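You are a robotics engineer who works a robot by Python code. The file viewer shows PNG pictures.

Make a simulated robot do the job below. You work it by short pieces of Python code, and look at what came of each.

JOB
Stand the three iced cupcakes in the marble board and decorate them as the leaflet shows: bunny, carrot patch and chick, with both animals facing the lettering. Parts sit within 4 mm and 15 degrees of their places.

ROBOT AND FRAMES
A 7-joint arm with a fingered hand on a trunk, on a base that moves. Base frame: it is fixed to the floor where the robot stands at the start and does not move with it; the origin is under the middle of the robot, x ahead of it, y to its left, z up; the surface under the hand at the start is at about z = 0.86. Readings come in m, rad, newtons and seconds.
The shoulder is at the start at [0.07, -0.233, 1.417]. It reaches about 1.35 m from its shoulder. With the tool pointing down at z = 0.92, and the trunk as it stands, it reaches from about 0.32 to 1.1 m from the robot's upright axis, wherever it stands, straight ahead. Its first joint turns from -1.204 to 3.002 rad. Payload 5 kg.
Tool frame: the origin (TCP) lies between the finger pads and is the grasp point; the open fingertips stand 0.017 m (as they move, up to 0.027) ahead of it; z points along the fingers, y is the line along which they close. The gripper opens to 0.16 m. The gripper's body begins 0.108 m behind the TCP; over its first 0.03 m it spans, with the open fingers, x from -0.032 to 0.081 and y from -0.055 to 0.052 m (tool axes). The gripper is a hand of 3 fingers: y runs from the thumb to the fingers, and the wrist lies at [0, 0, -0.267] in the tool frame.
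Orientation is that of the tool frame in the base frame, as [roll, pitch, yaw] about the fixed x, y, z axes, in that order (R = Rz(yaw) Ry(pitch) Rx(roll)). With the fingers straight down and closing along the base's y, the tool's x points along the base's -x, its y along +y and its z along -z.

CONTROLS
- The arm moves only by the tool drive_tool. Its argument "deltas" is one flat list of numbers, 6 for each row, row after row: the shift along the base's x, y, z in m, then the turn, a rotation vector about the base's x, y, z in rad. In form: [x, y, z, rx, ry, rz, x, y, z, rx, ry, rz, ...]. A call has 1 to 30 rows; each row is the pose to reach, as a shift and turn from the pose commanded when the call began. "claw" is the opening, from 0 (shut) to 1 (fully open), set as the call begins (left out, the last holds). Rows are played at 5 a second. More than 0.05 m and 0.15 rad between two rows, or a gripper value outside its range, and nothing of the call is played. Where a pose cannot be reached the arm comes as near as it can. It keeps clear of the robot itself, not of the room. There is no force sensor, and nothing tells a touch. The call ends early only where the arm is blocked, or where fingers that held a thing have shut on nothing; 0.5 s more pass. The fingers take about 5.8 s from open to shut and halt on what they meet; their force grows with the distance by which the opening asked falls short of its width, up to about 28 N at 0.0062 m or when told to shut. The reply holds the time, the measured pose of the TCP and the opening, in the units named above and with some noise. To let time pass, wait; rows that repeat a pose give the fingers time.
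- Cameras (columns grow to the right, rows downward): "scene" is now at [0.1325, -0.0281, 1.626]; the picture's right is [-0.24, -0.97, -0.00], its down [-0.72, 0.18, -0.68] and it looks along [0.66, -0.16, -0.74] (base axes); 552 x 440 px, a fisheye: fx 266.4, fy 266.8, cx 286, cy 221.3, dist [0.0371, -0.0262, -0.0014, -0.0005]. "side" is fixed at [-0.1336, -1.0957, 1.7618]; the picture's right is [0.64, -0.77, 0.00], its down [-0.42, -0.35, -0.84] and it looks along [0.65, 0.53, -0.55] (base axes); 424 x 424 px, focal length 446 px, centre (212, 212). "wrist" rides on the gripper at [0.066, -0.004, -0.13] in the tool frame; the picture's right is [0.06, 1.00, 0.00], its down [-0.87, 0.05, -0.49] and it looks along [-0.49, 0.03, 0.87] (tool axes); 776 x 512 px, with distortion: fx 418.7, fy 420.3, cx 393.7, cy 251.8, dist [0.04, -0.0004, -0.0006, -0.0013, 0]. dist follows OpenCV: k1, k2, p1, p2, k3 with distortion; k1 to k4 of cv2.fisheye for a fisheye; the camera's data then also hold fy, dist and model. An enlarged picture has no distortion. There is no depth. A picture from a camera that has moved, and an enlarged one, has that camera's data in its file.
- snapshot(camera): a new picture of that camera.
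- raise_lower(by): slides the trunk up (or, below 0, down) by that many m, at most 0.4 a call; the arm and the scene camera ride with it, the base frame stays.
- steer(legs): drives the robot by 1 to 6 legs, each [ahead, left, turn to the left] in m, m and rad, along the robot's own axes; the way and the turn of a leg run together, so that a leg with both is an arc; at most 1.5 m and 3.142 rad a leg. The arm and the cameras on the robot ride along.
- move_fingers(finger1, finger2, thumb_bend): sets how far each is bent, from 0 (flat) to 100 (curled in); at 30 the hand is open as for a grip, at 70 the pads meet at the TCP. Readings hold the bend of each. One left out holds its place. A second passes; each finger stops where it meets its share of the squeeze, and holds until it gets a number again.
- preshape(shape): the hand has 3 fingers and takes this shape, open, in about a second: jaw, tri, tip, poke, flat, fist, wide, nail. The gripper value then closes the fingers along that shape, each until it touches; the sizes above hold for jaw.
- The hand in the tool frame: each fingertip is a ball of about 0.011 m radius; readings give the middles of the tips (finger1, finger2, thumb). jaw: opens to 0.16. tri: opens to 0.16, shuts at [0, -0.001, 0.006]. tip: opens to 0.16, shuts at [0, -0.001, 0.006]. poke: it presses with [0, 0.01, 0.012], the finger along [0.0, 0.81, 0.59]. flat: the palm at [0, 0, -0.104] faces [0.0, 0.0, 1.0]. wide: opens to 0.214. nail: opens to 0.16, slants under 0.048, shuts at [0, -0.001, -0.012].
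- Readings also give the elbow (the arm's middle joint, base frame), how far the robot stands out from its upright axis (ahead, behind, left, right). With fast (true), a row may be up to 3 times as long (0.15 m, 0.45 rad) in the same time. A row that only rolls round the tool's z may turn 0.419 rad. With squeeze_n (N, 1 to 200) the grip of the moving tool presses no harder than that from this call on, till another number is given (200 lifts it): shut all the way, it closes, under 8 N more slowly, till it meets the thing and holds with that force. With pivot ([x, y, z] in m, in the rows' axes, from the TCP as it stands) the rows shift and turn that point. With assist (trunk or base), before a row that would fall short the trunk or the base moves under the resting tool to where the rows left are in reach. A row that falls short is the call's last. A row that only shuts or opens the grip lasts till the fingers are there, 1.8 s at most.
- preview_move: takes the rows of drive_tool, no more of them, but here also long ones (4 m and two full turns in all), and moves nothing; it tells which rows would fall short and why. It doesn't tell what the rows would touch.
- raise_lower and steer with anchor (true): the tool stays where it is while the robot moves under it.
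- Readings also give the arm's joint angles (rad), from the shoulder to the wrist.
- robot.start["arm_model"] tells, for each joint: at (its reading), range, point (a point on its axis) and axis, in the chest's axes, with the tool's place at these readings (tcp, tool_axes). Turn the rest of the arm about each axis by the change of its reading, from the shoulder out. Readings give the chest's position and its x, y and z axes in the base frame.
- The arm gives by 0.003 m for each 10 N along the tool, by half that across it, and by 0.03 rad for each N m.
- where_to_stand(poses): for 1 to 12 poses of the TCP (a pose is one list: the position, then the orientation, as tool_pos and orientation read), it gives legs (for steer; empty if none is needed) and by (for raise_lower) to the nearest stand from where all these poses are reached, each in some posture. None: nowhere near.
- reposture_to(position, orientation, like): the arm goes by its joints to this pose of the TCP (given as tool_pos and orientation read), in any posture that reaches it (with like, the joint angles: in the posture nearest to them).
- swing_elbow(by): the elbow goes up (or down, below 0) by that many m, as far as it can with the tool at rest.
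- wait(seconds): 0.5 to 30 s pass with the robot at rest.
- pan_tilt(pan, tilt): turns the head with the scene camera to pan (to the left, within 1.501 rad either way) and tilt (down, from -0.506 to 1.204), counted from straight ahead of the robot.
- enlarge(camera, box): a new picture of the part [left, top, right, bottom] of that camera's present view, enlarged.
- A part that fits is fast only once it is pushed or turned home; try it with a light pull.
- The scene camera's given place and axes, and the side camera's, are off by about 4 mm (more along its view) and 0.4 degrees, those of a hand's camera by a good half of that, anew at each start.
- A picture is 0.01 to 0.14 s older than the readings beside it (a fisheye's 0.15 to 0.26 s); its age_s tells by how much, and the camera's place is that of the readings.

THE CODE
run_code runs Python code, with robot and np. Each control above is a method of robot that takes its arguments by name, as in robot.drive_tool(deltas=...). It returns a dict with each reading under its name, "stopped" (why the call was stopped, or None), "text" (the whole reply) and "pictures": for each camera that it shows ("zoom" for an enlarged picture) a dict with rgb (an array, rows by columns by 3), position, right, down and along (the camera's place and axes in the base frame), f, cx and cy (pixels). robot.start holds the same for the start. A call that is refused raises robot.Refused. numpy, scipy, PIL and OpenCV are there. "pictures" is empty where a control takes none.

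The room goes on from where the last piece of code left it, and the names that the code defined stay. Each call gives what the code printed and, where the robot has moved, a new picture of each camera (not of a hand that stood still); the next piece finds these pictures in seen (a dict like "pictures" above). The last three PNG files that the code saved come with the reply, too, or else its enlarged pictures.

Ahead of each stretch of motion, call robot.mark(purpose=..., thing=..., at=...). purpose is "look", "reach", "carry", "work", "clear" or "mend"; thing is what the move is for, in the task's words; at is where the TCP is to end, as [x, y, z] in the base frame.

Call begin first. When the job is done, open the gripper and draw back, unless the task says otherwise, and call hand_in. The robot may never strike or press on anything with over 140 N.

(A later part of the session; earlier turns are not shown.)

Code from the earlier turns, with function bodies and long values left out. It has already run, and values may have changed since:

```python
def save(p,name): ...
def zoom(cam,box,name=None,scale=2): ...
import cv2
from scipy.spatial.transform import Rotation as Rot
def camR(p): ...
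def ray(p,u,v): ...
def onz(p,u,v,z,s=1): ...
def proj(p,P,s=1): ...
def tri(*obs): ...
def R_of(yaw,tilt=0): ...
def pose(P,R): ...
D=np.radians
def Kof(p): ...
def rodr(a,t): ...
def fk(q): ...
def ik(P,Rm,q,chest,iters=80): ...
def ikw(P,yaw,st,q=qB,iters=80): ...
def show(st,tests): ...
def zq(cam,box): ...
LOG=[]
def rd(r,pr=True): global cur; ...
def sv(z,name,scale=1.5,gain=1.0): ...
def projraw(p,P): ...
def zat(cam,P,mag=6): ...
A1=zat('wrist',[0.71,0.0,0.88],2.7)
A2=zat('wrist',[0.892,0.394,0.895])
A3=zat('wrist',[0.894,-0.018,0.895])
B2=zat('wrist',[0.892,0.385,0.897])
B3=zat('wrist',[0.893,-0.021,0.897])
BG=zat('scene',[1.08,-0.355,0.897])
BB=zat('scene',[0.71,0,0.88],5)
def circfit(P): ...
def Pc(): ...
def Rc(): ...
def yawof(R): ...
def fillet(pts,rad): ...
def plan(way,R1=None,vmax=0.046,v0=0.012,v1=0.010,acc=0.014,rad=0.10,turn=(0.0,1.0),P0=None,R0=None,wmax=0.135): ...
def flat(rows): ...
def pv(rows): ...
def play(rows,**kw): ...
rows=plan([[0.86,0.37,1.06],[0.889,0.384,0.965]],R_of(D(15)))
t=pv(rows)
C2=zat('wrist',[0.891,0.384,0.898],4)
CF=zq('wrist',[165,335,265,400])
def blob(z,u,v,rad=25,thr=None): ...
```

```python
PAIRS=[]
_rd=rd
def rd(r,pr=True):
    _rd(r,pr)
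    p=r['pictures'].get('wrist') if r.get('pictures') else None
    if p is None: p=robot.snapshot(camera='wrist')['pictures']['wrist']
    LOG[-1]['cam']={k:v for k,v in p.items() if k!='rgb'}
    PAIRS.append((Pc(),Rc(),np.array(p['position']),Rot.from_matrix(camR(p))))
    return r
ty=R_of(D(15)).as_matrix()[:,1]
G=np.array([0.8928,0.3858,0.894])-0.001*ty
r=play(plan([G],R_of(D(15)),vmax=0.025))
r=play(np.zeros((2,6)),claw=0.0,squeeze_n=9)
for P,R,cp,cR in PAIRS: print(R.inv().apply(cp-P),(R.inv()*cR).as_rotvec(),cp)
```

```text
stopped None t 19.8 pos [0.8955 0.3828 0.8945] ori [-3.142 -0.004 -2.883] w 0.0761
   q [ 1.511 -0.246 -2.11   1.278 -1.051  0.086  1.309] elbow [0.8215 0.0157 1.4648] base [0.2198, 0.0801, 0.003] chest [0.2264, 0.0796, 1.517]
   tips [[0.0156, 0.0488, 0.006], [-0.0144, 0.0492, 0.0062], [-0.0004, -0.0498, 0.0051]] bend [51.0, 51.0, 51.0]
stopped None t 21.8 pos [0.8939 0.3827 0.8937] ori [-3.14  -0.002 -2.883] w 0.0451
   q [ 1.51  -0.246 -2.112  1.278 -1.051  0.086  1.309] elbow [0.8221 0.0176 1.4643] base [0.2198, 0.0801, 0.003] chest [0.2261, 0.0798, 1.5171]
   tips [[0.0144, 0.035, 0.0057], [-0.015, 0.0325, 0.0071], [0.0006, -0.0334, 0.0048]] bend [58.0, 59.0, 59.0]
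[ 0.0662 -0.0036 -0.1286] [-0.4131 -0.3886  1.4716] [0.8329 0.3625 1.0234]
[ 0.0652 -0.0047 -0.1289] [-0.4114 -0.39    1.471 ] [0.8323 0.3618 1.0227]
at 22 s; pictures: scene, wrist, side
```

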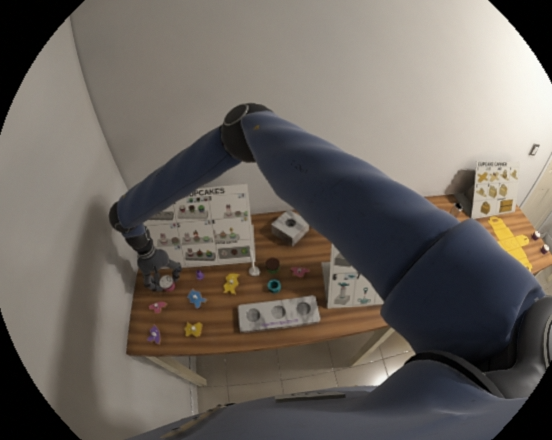

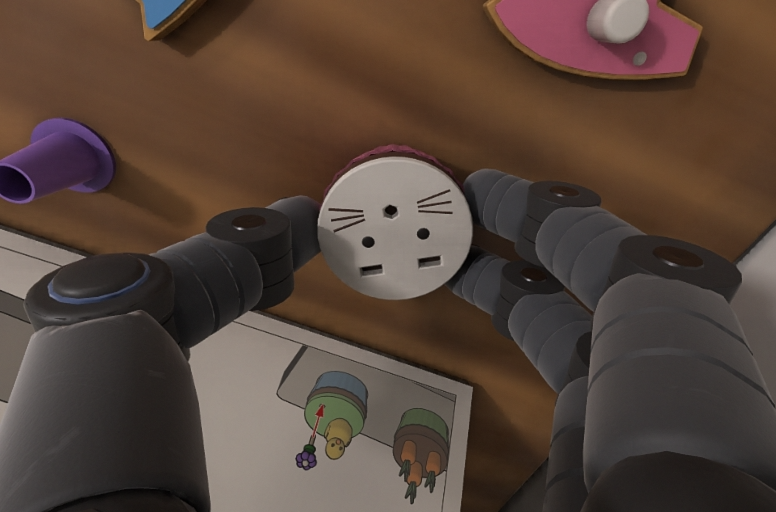

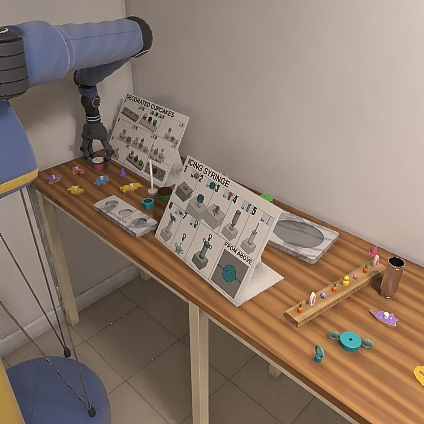

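```python
def rd(r,pr=True):
    _rd(r,pr)
    p=r['pictures'].get('wrist') if r.get('pictures') else None
    if p is None: p=robot.snapshot(camera='wrist')['pictures']['wrist']
    LOG[-1]['cam']=p
    PAIRS.append((Pc(),Rc(),np.array(p['position']),Rot.from_matrix(camR(p))))
    return r
print(seen['wrist']['position'],LOG[-1]['cam']['position'])
D2=zat('wrist',[0.893,0.386,0.896],3)
E=[]
for P in ([0.8888,0.3944,0.896],[0.897,0.3773,0.896]):
    E.append(onz(D2,*blob(D2,*proj(D2,P),45),0.896))
print(E,np.degrees(np.arctan2(-(E[0]-E[1])[0],(E[0]-E[1])[1])))
cy=np.degrees(np.arctan2(-(E[0]-E[1])[0],(E[0]-E[1])[1]))
off=Rc().inv().apply((E[0]+E[1])/2-Pc()); print(off)
BY=-4.6
yw=yawof(Rc())+BY-cy; R1=R_of(D(yw))
HL=np.array([0.716,0.082,0.88])
T=HL-R1.apply(off); T[2]=0.894+0.02+0.035
rows=plan([Pc()+[0,0,0.085],T+[0,0,0.03],T],R1,rad=0.06,turn=(0.1,0.9))
t=pv(rows)
if 'fall short: row' not in t:
    robot.mark(purpose='carry',thing='bunny cupcake',at=[T[0],T[1],0.904])
    r=play(rows)
```

```text
[0.8323 0.3618 1.0227] [0.8323 0.3618 1.0227]
[array([0.8903, 0.3913, 0.896 ]), array([0.8994, 0.3745, 0.896 ])] 28.228721524497036
[-0.0009 -0.0001 -0.0023]
12 rows: every row is in reach
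stopped None t 25.3 pos [0.7147 0.0828 0.9489] ori [3.141 0.001 2.833] w 0.044
   q [ 1.56   0.283 -2.084  2.145 -1.136 -0.286  2.117] elbow [ 0.8397 -0.2771  1.4973] base [0.2198, 0.0801, 0.003] chest [0.2239, 0.0751, 1.516]
   tips [[0.0153, 0.0357, 0.0068], [-0.0146, 0.0272, 0.0055], [-0.0003, -0.0321, 0.0037]] bend [57.0, 62.0, 59.0]
at 25 s; pictures: scene, wrist, side, 098_zoom.png
```

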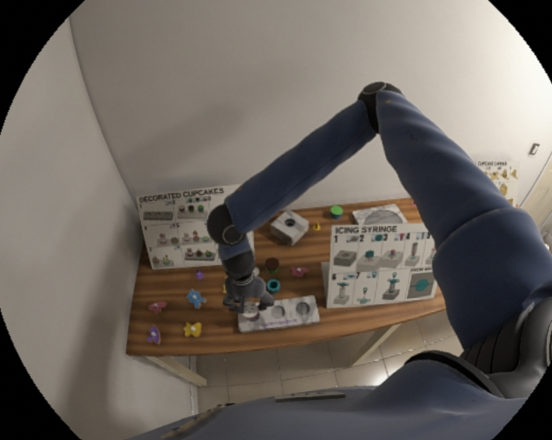

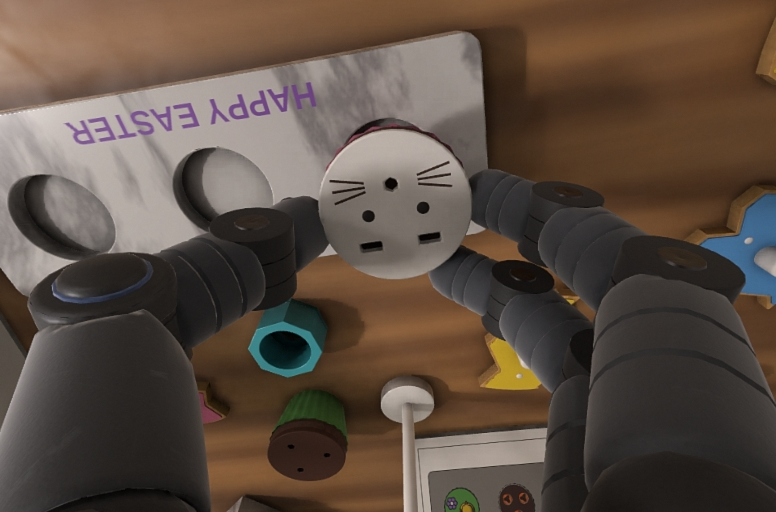

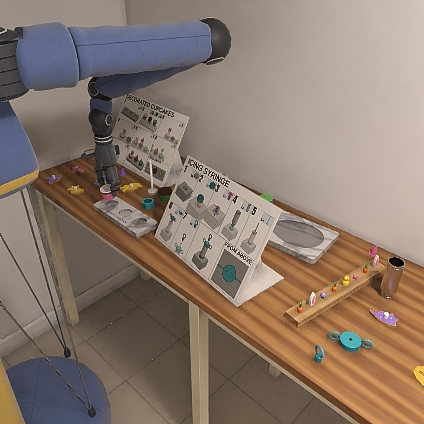

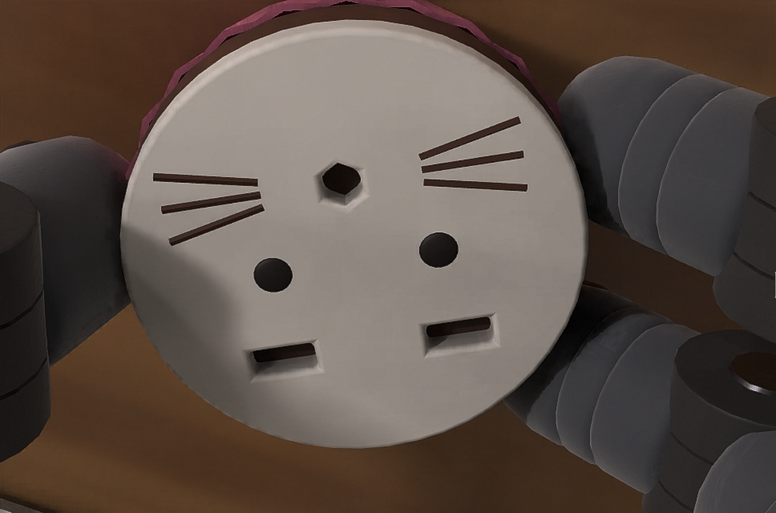

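```python
E2=zq('wrist',[270,115,528,286]); sv(E2,'a.png')
E1=zq('wrist',[0,20,388,276]); sv(E1,'b.png')
E3=zat('side',[0.716,0.085,0.91]); sv(E3,'c.png',2,1.3)
print(robot.snapshot(camera='wrist')['pictures']['wrist']['position'],LOG[-1]['cam']['position'])
```

```text
[0.6526 0.0997 1.0778] [0.6526 0.0997 1.0778]
at 25 s; pictures: a.png, b.png, c.png
```

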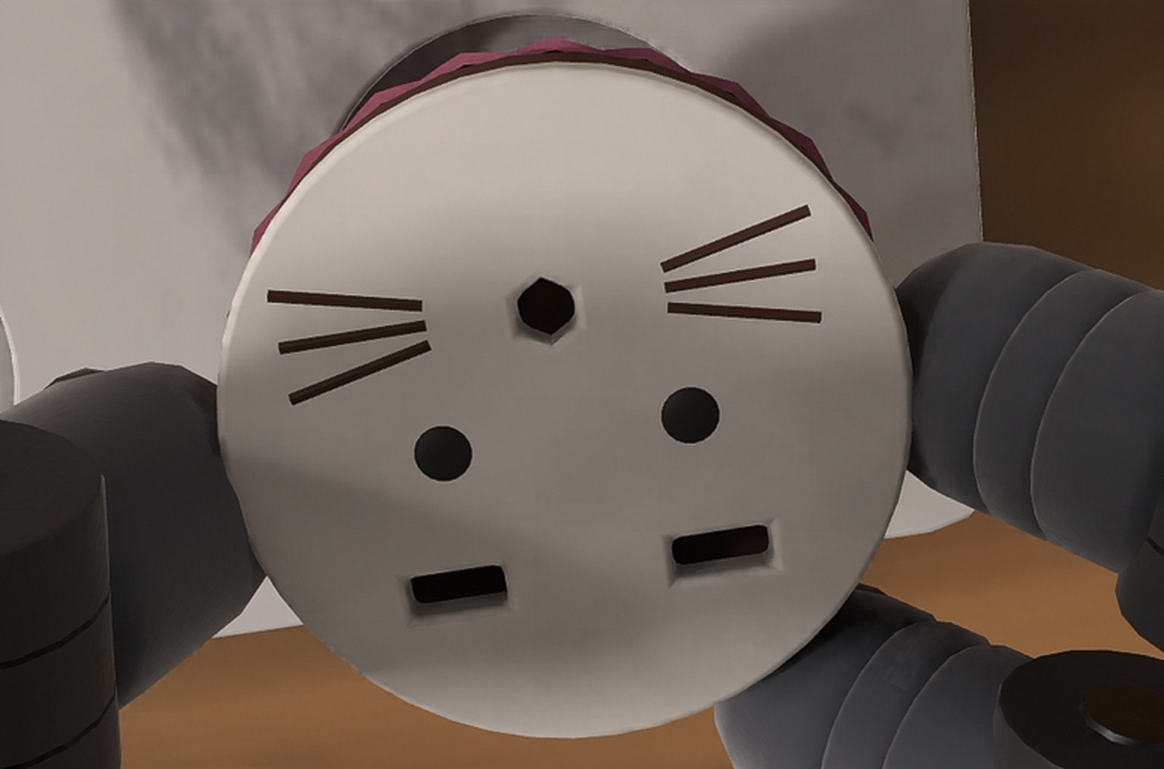

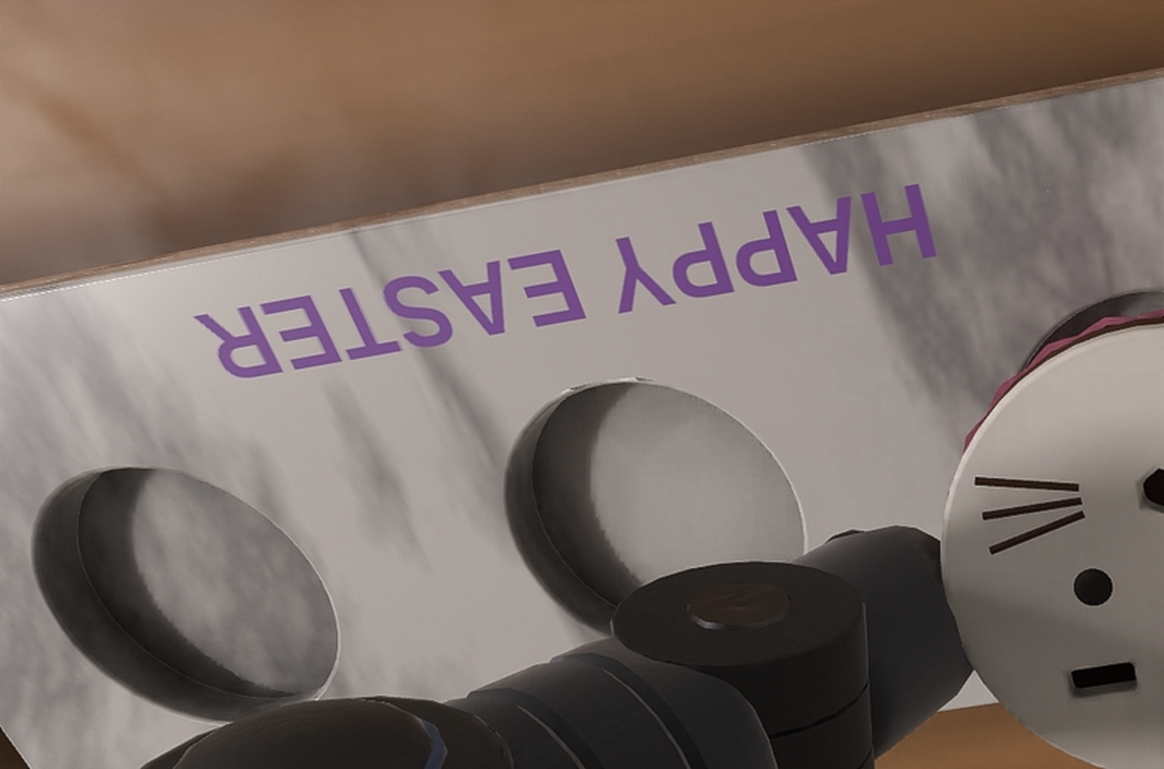

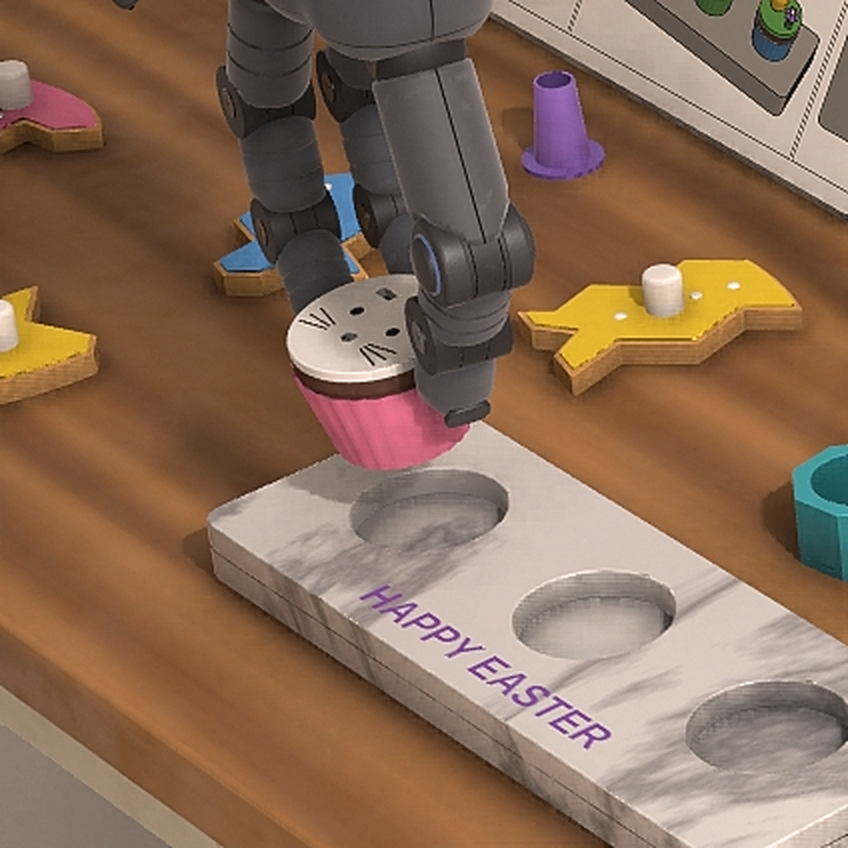

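```python
ZT=0.8955
uvC=[(712,395),(482.5,422),(328,272),(336,320),(344,368),(828,211),(832,261),(836,310),(470,286),(472,304),(475,322),(691,259),(693,278),(695,296),(436,533),(541,521),(546,572),(441,583),(682,503),(789,491),(792,542),(686,555)]
uvE=[(690.5,415),(443,453),(268,296),(279,348),(290,400),(809,210),(815,264),(821,318),(422,306),(426,325),(430,345),(662,268),(665,288),(668,308),(400,571),(513,555),(520,606),(408,622),(664,533),(778,516),(781,568),(668,585)]
Wc=np.array([onz(C2,u-.25,v-.25,ZT,1.5) for u,v in uvC])
cc,rr,res=circfit([onz(C2,u,v,ZT-0.001,1.5) for u,v in [(275,385),(918,375),(596,690),(369,602),(824,600)]]); print(cc,rr,res)
d=Wc[0]-Wc[1]; a=np.arctan2(-d[0],d[1])
BUN=Rot.from_euler('z',-a).apply(Wc-[cc[0],cc[1],ZT]); print(BUN[[0,1,14,15,16,17,18,19,20,21]]*1000)
from scipy.optimize import least_squares
def pnp(z,model,uv,P0,yaw0,s=1.5):
    uv=(np.array(uv,float)-.25)/s
    def f(x): return np.ravel([proj(z,p) for p in (Rot.from_rotvec(x[3:]).apply(model)+x[:3])]-uv)
    o=least_squares(f,np.r_[P0,0,0,yaw0]); return o.x[:3],Rot.from_rotvec(o.x[3:]),np.sqrt(np.mean(o.fun**2))
Pk,Rk,e=pnp(E2,BUN,uvE,[0.71,0.085,0.95],D(-5)); print(Pk,Rk.as_euler('xyz',degrees=True),e)
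print('H corner',tri((A1,801,312,1.5),(E1,937,255,1.5)),'R foot',tri((A1,361,183,1.5),(E1,193,315,1.5)))
for zz in (0.876,0.878,0.88):
    print(zz,circfit([onz(E1,u,v,zz,1.5) for u,v in [(503,490),(625,378),(806,537),(545,412),(730,419),(546,590)]]),circfit([onz(E1,u,v,zz,1.5) for u,v in [(31,548),(130,467),(340,635),(220,720),(90,662),(260,523)]])[:2],
      circfit([onz(E2,u,v,zz,1.5) for u,v in [(342,125),(400,57),(530,13),(620,32),(690,70)]])[:2])
a=onz(E1,0,298,0.878,1.5);b=onz(E1,1164,77,0.878,1.5);print(np.degrees(np.arctan2(-(b-a)[0],(b-a)[1])))
```

```text
[0.8931 0.386 ] 0.026458920154753533 [-0.     -0.     -0.0001  0.0001  0.0001]
[[  0.3495   9.4627   0.    ]
 [  0.3495  -9.5129   0.    ]
 [  9.5457 -14.7569   0.    ]
 [  9.553   -5.8391   0.    ]
 [ 14.1831  -6.0063   0.    ]
 [ 14.0967 -15.0063   0.    ]
 [  9.3959   6.082    0.    ]
 [  9.4239  15.0567   0.    ]
 [ 14.0026  14.9445   0.    ]
 [ 14.0867   5.9491   0.    ]]
[0.7095 0.0857 0.9458] [-0.1136 -4.9732 -4.8108] 0.6284517348751476
H corner (array([0.6792, 0.0575, 0.8817]), array([0.0004, 0.0004])) R foot (array([ 0.6603, -0.0561,  0.8801]), array([0.0001, 0.0001]))
0.876 (array([ 0.7104, -0.0047]), np.float64(0.024779041689687985), array([ 0.0004,  0.0005,  0.0002, -0.0005, -0.0005, -0.0002])) (array([ 0.7035, -0.0906]), np.float64(0.02455337981320949)) (array([0.7174, 0.0808]), np.float64(0.02468124384908518))
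0.878 (array([ 0.7099, -0.0037]), np.float64(0.02453346149455509), array([ 0.0004,  0.0005,  0.0002, -0.0005, -0.0005, -0.0002])) (array([ 0.703 , -0.0887]), np.float64(0.024310036108428645)) (array([0.7167, 0.081 ]), np.float64(0.024436632909109333))
0.88 (array([ 0.7093, -0.0026]), np.float64(0.02428788129940941), array([ 0.0004,  0.0005,  0.0002, -0.0005, -0.0005, -0.0002])) (array([ 0.7025, -0.0868]), np.float64(0.024066692403647862)) (array([0.7161, 0.0812]), np.float64(0.02419202196903485))
-4.444597754387657
at 25 s; pictures: none, as the robot has not moved
```

```python
for zz in (0.866,0.868,0.870,0.872):
    print(zz,circfit([onz(E1,u,v,zz,1.5) for u,v in [(103,472),(76,535),(100,607),(170,670),(260,697),(300,694)]])[:2])
def goal_for(Pobj,Robj,Pt,Rt):
    dR=Rt*Robj.inv(); return np.array(Pt)+dR.apply(Pc()-Pobj), dR*Rc()
Rt=Rot.from_euler('z',D(-4.5))
T,R1=goal_for(Pk,Rk,[0.7161,0.0815,0.8735+0.040],Rt); print(T)
rows=plan([T+[0,0,0.018],T],R1,vmax=0.012,v0=0.008,v1=0.005,acc=0.004,turn=(0,0.5),rad=0.006)
r=play(rows)
F2=zq('wrist',[270,115,528,286]); sv(F2,'a.png')
F3=zat('side',[0.716,0.085,0.91]); sv(F3,'c.png',2,1.3)
```

```text
0.866 (array([ 0.7038, -0.0915]), np.float64(0.024269126800356762))
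0.868 (array([ 0.7033, -0.0897]), np.float64(0.02403995657561363))
0.87 (array([ 0.7028, -0.0879]), np.float64(0.02381078635088245))
0.872 (array([ 0.7023, -0.0861]), np.float64(0.023581616126129912))
[0.7215 0.0786 0.9161]
stopped None t 26.6 pos [0.7216 0.0789 0.9157] ori [-3.125 -0.082  2.839] w 0.044
   q [ 1.511  0.314 -2.089  2.059 -1.096 -0.216  1.991] elbow [ 0.8305 -0.2945  1.4636] base [0.2198, 0.0801, 0.003] chest [0.2239, 0.0748, 1.516]
   tips [[0.0153, 0.0357, 0.0068], [-0.0146, 0.0272, 0.0055], [-0.0003, -0.0321, 0.0037]] bend [57.0, 62.0, 59.0]
at 27 s; pictures: scene, wrist, side, a.png, c.png
```

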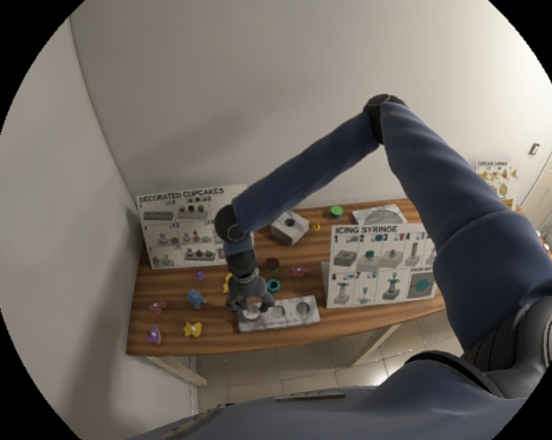

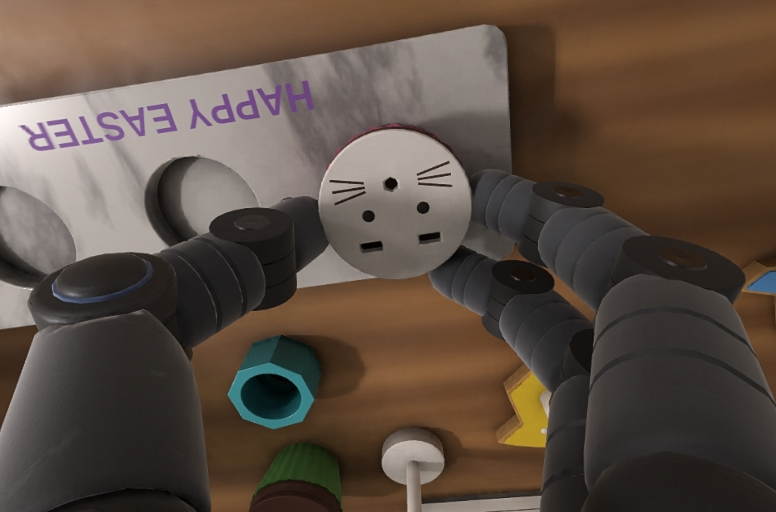

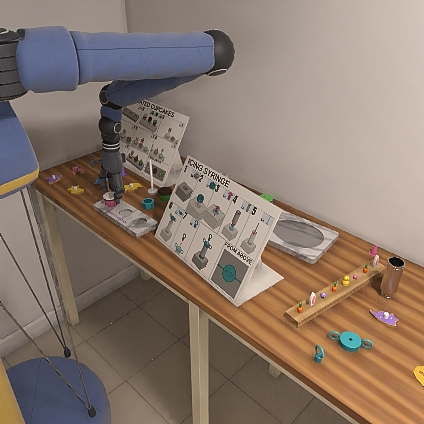

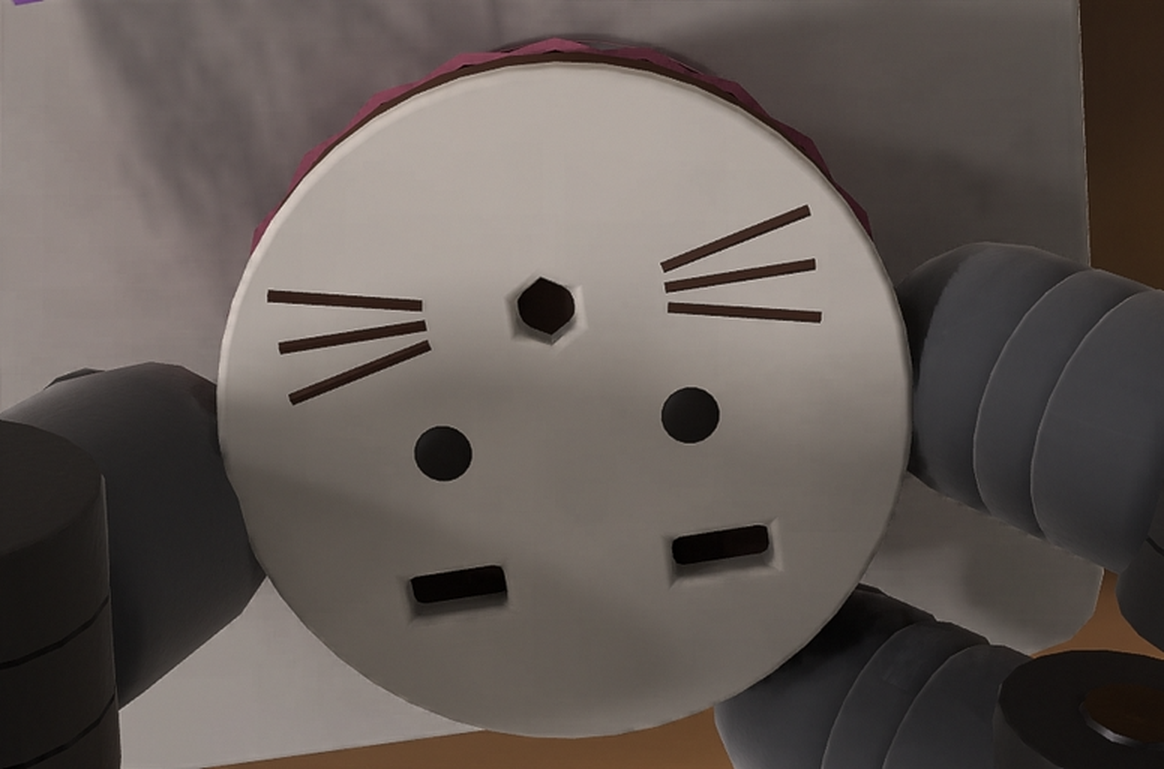

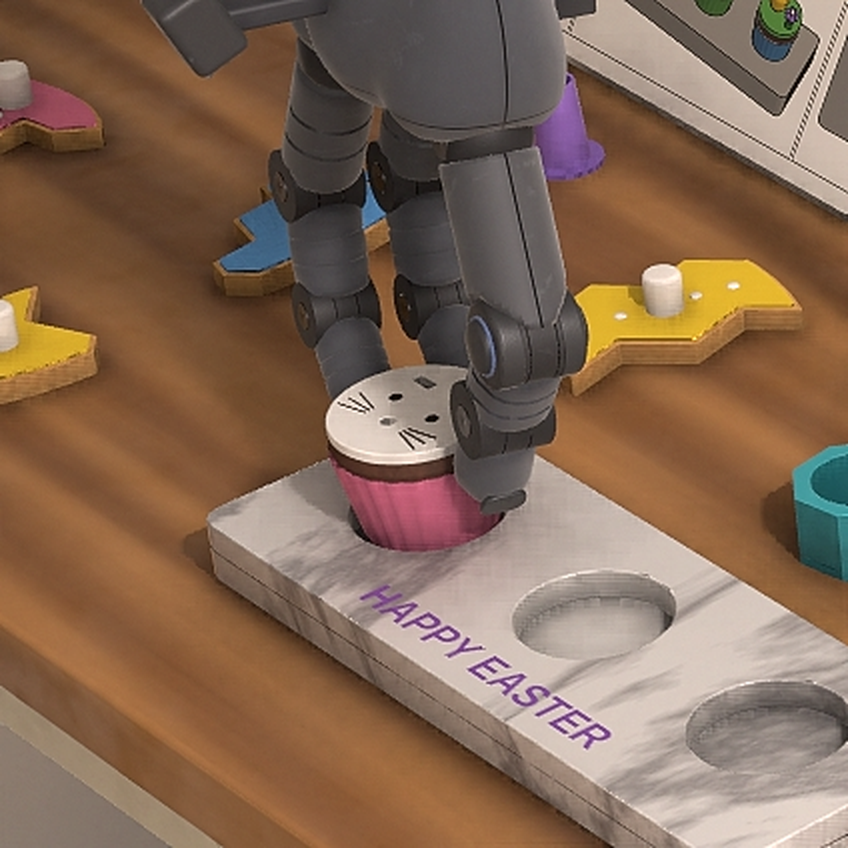

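```python
r=play([[0,0,-0.002,0,0,0],[0,0,-0.004,0,0,0]])
F4=zq('wrist',[270,115,528,286])
print([blob(F4,u/1.5,v/1.5,35)-blob(F2,u/1.5,v/1.5,35) for u,v in uvE[:2]])
print(pnp(F4,BUN,uvE,[0.71,0.085,0.95],D(-5))[0])
robot.mark(purpose='clear',thing='bunny cupcake',at=[0.72,0.079,0.99])
r=play(np.zeros((1,6)),claw=0.44)
F5=zq('wrist',[270,115,528,286]); sv(F5,'a.png')
print([blob(F5,u/1.5,v/1.5,35)-blob(F2,u/1.5,v/1.5,35) for u,v in uvE[:2]])
F3=zat('side',[0.716,0.085,0.91]); sv(F3,'c.png',2,1.3)
```

```text
stopped None t 27.6 pos [0.7209 0.0797 0.9123] ori [-3.125 -0.082  2.839] w 0.044
   q [ 1.504  0.314 -2.091  2.054 -1.093 -0.22   1.988] elbow [ 0.832  -0.2931  1.4626] base [0.2198, 0.0801, 0.003] chest [0.2239, 0.0749, 1.516]
   tips [[0.0153, 0.0357, 0.0068], [-0.0146, 0.0272, 0.0055], [-0.0003, -0.0321, 0.0037]] bend [57.0, 62.0, 59.0]
[array([0.023 , 0.0242]), array([ 0.0172, -0.0017])]
[0.7156 0.082  0.9098]
stopped None t 28.9 pos [0.7209 0.0796 0.9125] ori [-3.125 -0.082  2.839] w 0.0697
   q [ 1.506  0.314 -2.091  2.054 -1.093 -0.22   1.988] elbow [ 0.8302 -0.2918  1.4651] base [0.2198, 0.0801, 0.003] chest [0.2239, 0.0749, 1.516]
   tips [[0.0147, 0.0459, 0.0055], [-0.0143, 0.0439, 0.0065], [-0.0002, -0.0468, 0.004]] bend [52.0, 53.0, 52.0]
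[array([0.6912, 0.058 ]), array([ 3.8431, -2.5827])]
at 29 s; pictures: scene, wrist, side, a.png, c.png
```

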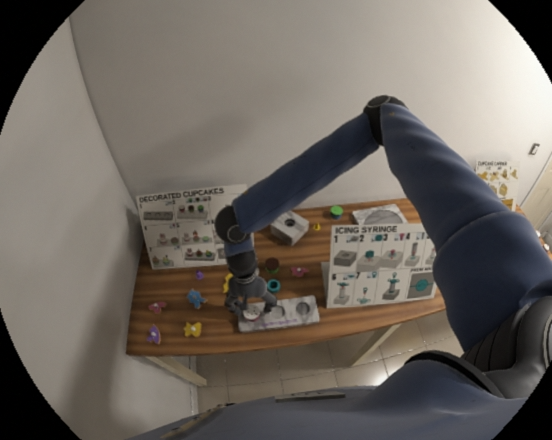

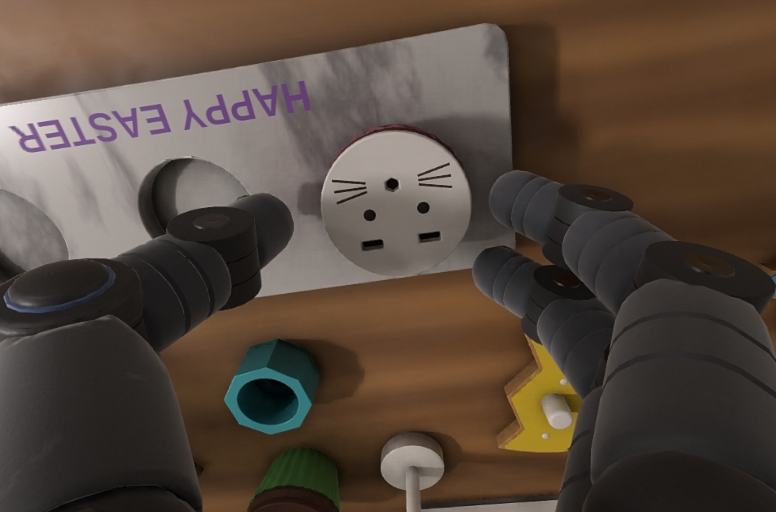

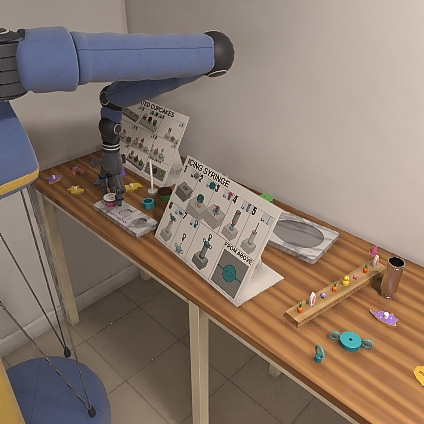

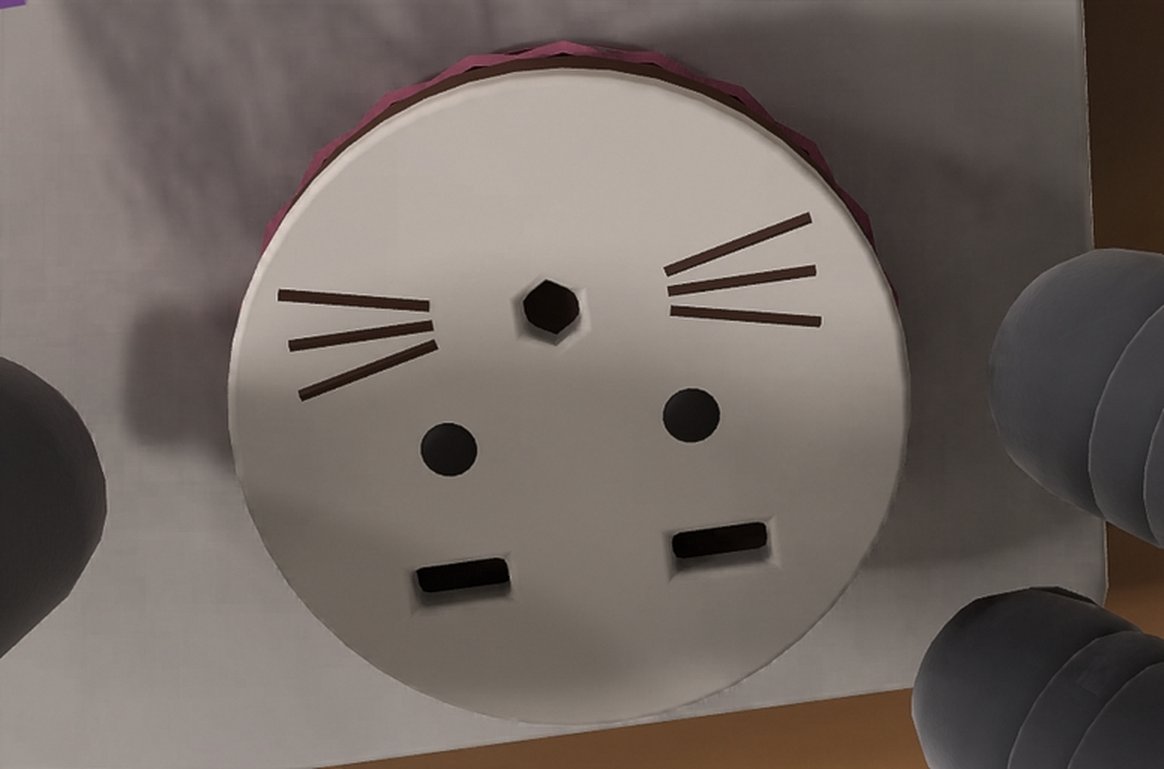

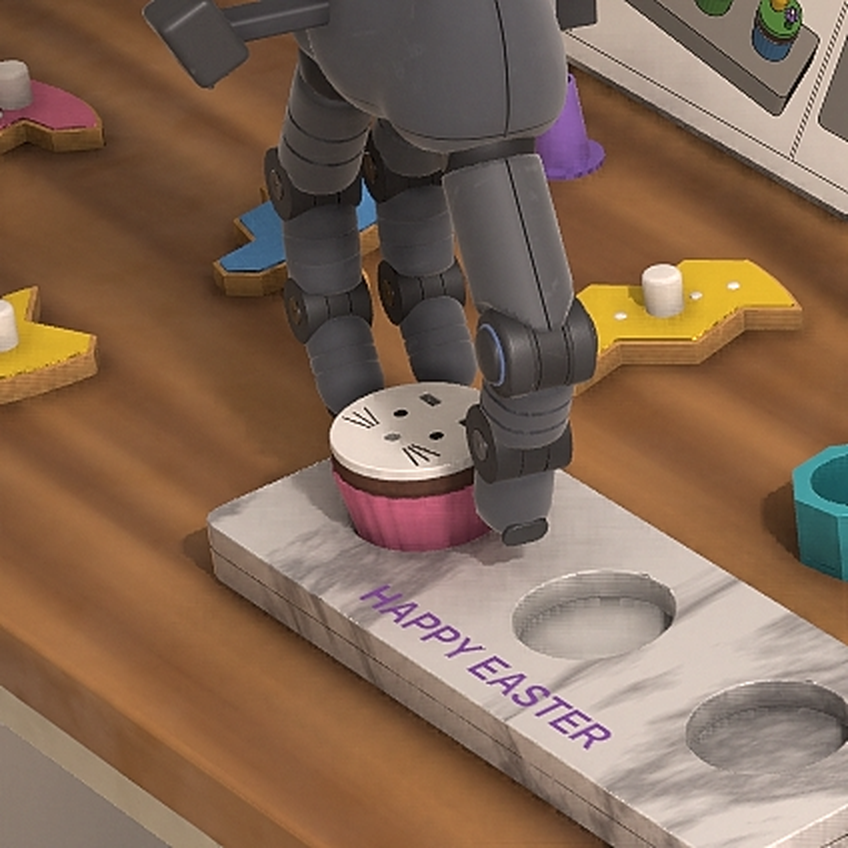

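```python
pw=LOG[-4]['cam']
print('nut',onz(pw,285,349,0.883),'plunger',onz(pw,407,402,0.868), tri((pw,285,349,1),(LOG[-1]['cam'],268,401,1)),tri((pw,407,402,1),(LOG[-1]['cam'],411,468,1)))
T=np.array([0.890,-0.023,0.955])
rows=plan([Pc()+[0,0,0.075],[0.85,-0.035,0.985],T],R_of(D(45)),rad=0.05,turn=(0.12,0.75),vmax=0.04)
t=pv(rows)
# clearance of the plunger rod in the tool frame along the way
for w in rows:
    R=Rot.from_rotvec(w[3:])*Rc(); print(np.round(Pc()+w[:3],3),np.round(R.inv().apply(np.array([0.895,0.049,1.0])-Pc()-w[:3]),3))
```

```text
nut [ 0.8095 -0.0088  0.883 ] plunger [0.89   0.0493 0.868 ] (array([ 0.8281, -0.0216,  0.8599]), array([0.0001, 0.0001])) (array([0.8805, 0.0513, 0.8764]), array([0., 0.]))
13 rows: every row is in reach
[0.721 0.08  0.93 ] [-0.169  0.021 -0.085]
[0.721 0.079 0.958] [-0.172  0.014 -0.055]
[0.73  0.071 0.978] [-0.164 -0.001 -0.034]
[0.743 0.06  0.985] [-0.151 -0.011 -0.024]
[0.755 0.049 0.987] [-0.138 -0.017 -0.021]
[0.767 0.038 0.987] [-0.126 -0.021 -0.019]
[0.78  0.028 0.986] [-0.115 -0.022 -0.018]
[0.792 0.016 0.986] [-0.106 -0.02  -0.016]
[0.806 0.004 0.986] [-0.098 -0.015 -0.015]
[ 0.825 -0.012  0.985] [-0.093 -0.003 -0.015]
[ 0.855 -0.029  0.978] [-0.083  0.027 -0.022]
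[ 0.878 -0.027  0.964] [-0.065  0.041 -0.036]
[ 0.89  -0.023  0.955] [-0.054  0.047 -0.045]
at 29 s; pictures: scene, wrist, side
```

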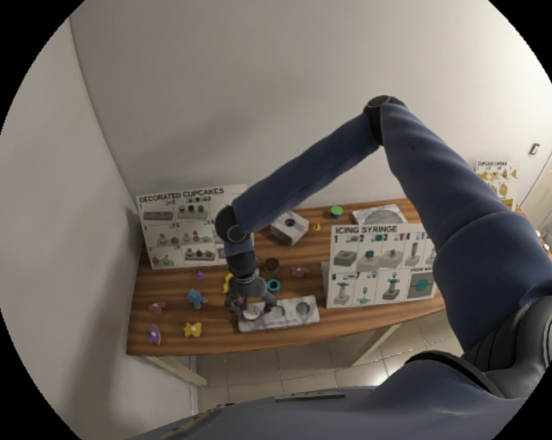

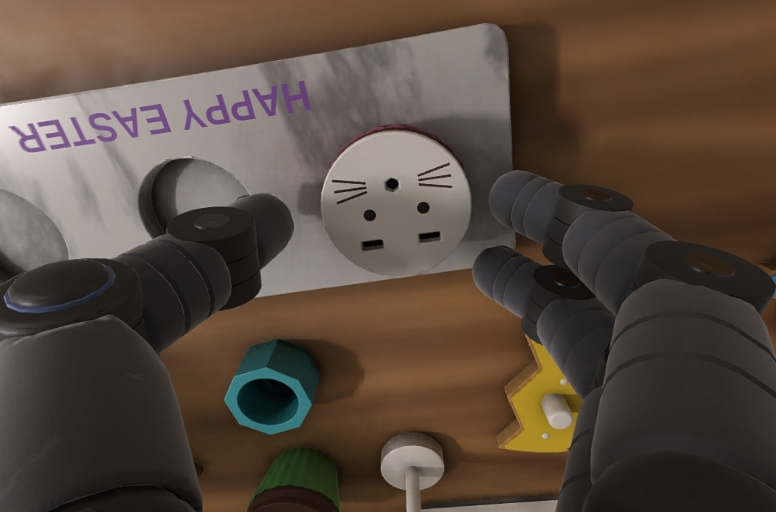

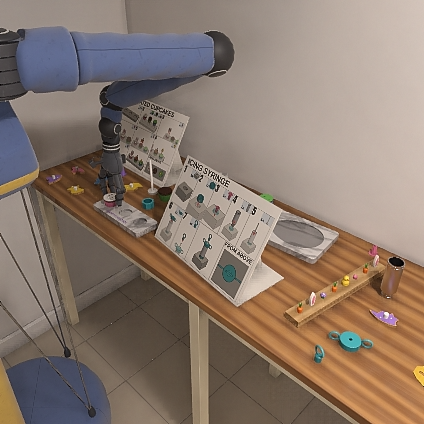

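```python
robot.mark(purpose='reach',thing='carrot patch cupcake',at=[0.893,-0.021,0.894])
r=play(rows)
G2=zat('wrist',[0.893,-0.021,0.896],4); sv(G2,'a.png',1.5,1.5)
G3=zat('side',[0.88,0.0,0.93]); sv(G3,'c.png',2,1.3)
```

```text
stopped None t 32.0 pos [ 0.8905 -0.0231  0.9538] ori [ 3.137  0.001 -2.36 ] w 0.0703
   q [ 1.691  0.449 -2.196  1.894 -0.993 -0.072  0.609] elbow [ 0.8081 -0.3691  1.5549] base [0.2198, 0.0801, 0.003] chest [0.2269, 0.075, 1.5117]
   tips [[0.0147, 0.0459, 0.0055], [-0.0154, 0.0452, 0.0054], [-0.0002, -0.0468, 0.004]] bend [52.0, 53.0, 52.0]
at 32 s; pictures: scene, wrist, side, a.png, c.png
```

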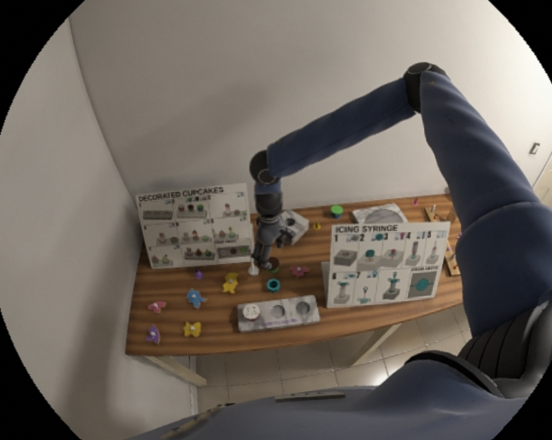

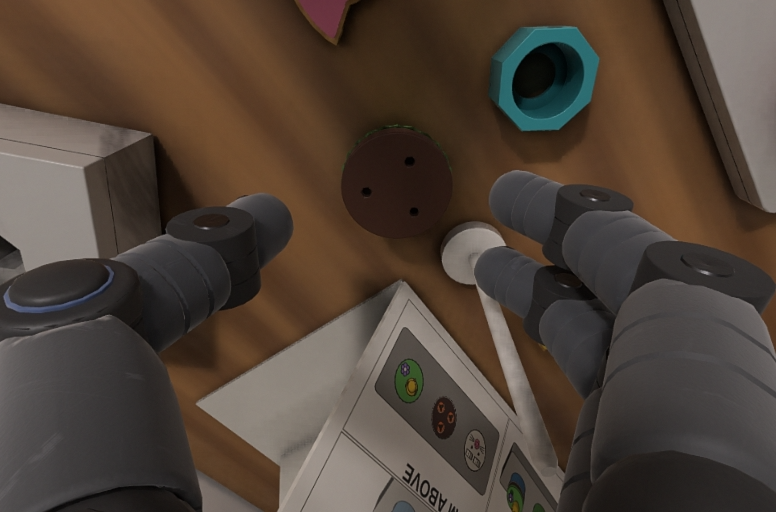

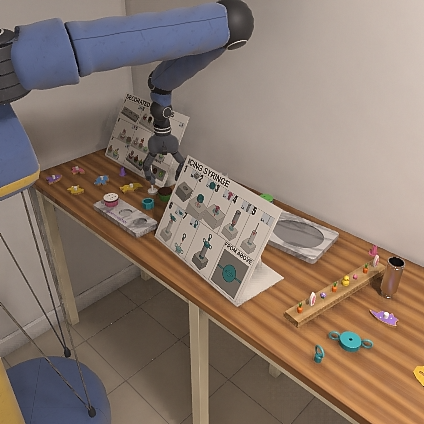

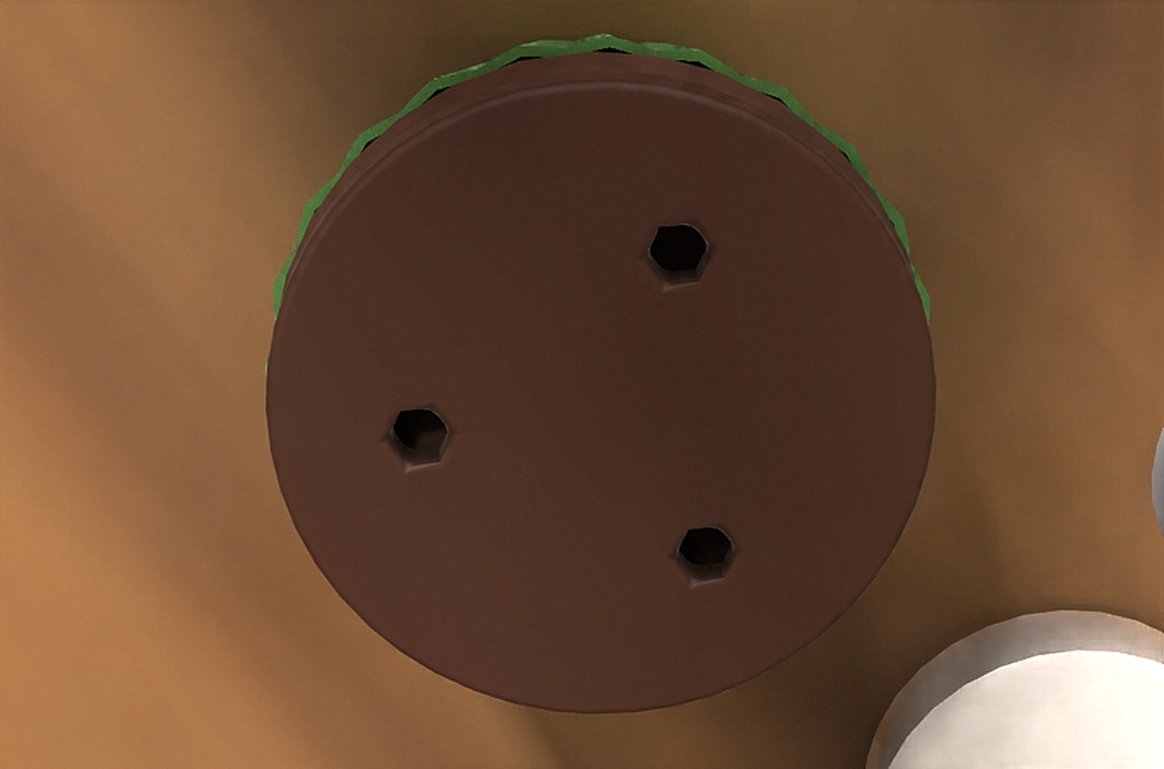

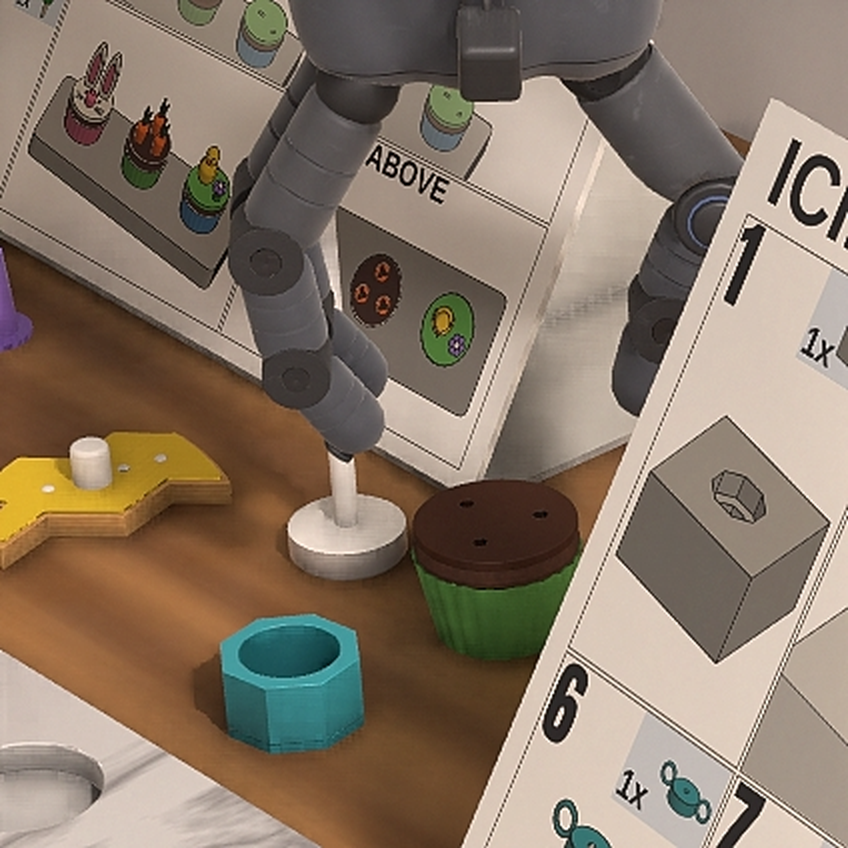

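```python
uvG=[(678,257),(419,437),(706,555)]
for a,b,c in zip([(508,314),(490,443),(654,407)],[(515,265),(510.5,469),(712.5,412.5)],uvG): print(tri((A3,*a,1.5),(B3,*b,1.5),(G2,*c,1.5)))
hs=[onz(G2,u,v,0.896,1.5) for u,v in uvG]; c=np.mean(hs,0); print(c,[(round(np.degrees(np.arctan2((h-c)[1],(h-c)[0])),1),round(np.linalg.norm(h-c),5)) for h in hs])
print(circfit([onz(G2,u,v,0.895,1.5) for u,v in [(266,385),(936,385),(590,713),(360,615),(835,618)]]))
OFF=np.array([R.inv().apply(cp-P) for P,R,cp,cR in PAIRS]); print(OFF.mean(0),OFF.std(0))
print('nut',onz(LOG[-1]['cam'],549,78,0.883))
ty=R_of(D(45)).as_matrix()[:,1]
G=np.array([c[0],c[1],0.8945])-0.001*ty
r=play(plan([G+[0,0,0.03],G],R_of(D(45)),vmax=0.025,v1=0.006,rad=0.015))
G4=zat('wrist',c,3); sv(G4,'a.png',1.5,1.5)
hs2=[onz(G4,*blob(G4,*proj(G4,h),35),0.8945) for h in hs]; print(Rc().inv().apply(np.mean(hs2,0)-Pc()))
```

```text
(array([ 0.8791, -0.0259,  0.8988]), array([0.0015, 0.0004, 0.0017]))
(array([ 0.9035, -0.0282,  0.8993]), array([0.0014, 0.0003, 0.0015]))
(array([ 0.8933, -0.0057,  0.8991]), array([0.0013, 0.0004, 0.0014]))
[ 0.8938 -0.0178  0.896 ] [(np.float64(-155.4), np.float64(0.01434)), (np.float64(-35.7), np.float64(0.01445)), (np.float64(84.8), np.float64(0.01446))]
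(array([ 0.8938, -0.0177]), np.float64(0.026432155243611248), array([ 0.    ,  0.0001,  0.0001, -0.0001, -0.0001]))
[ 0.0646 -0.0039 -0.1292] [0.001  0.0007 0.0005]
nut [ 0.8127 -0.008   0.883 ]
stopped None t 33.1 pos [ 0.8959 -0.0186  0.895 ] ori [-3.14  -0.001 -2.358] w 0.0703
   q [ 1.573  0.438 -2.161  1.81  -0.998 -0.136  0.552] elbow [ 0.8108 -0.3588  1.4926] base [0.2198, 0.0801, 0.003] chest [0.2269, 0.0751, 1.5117]
   tips [[0.0147, 0.0459, 0.0055], [-0.0154, 0.0452, 0.0054], [-0.0002, -0.0468, 0.004]] bend [52.0, 53.0, 52.0]
[0.0004 0.0008 0.0005]
at 33 s; pictures: scene, wrist, side, a.png
```

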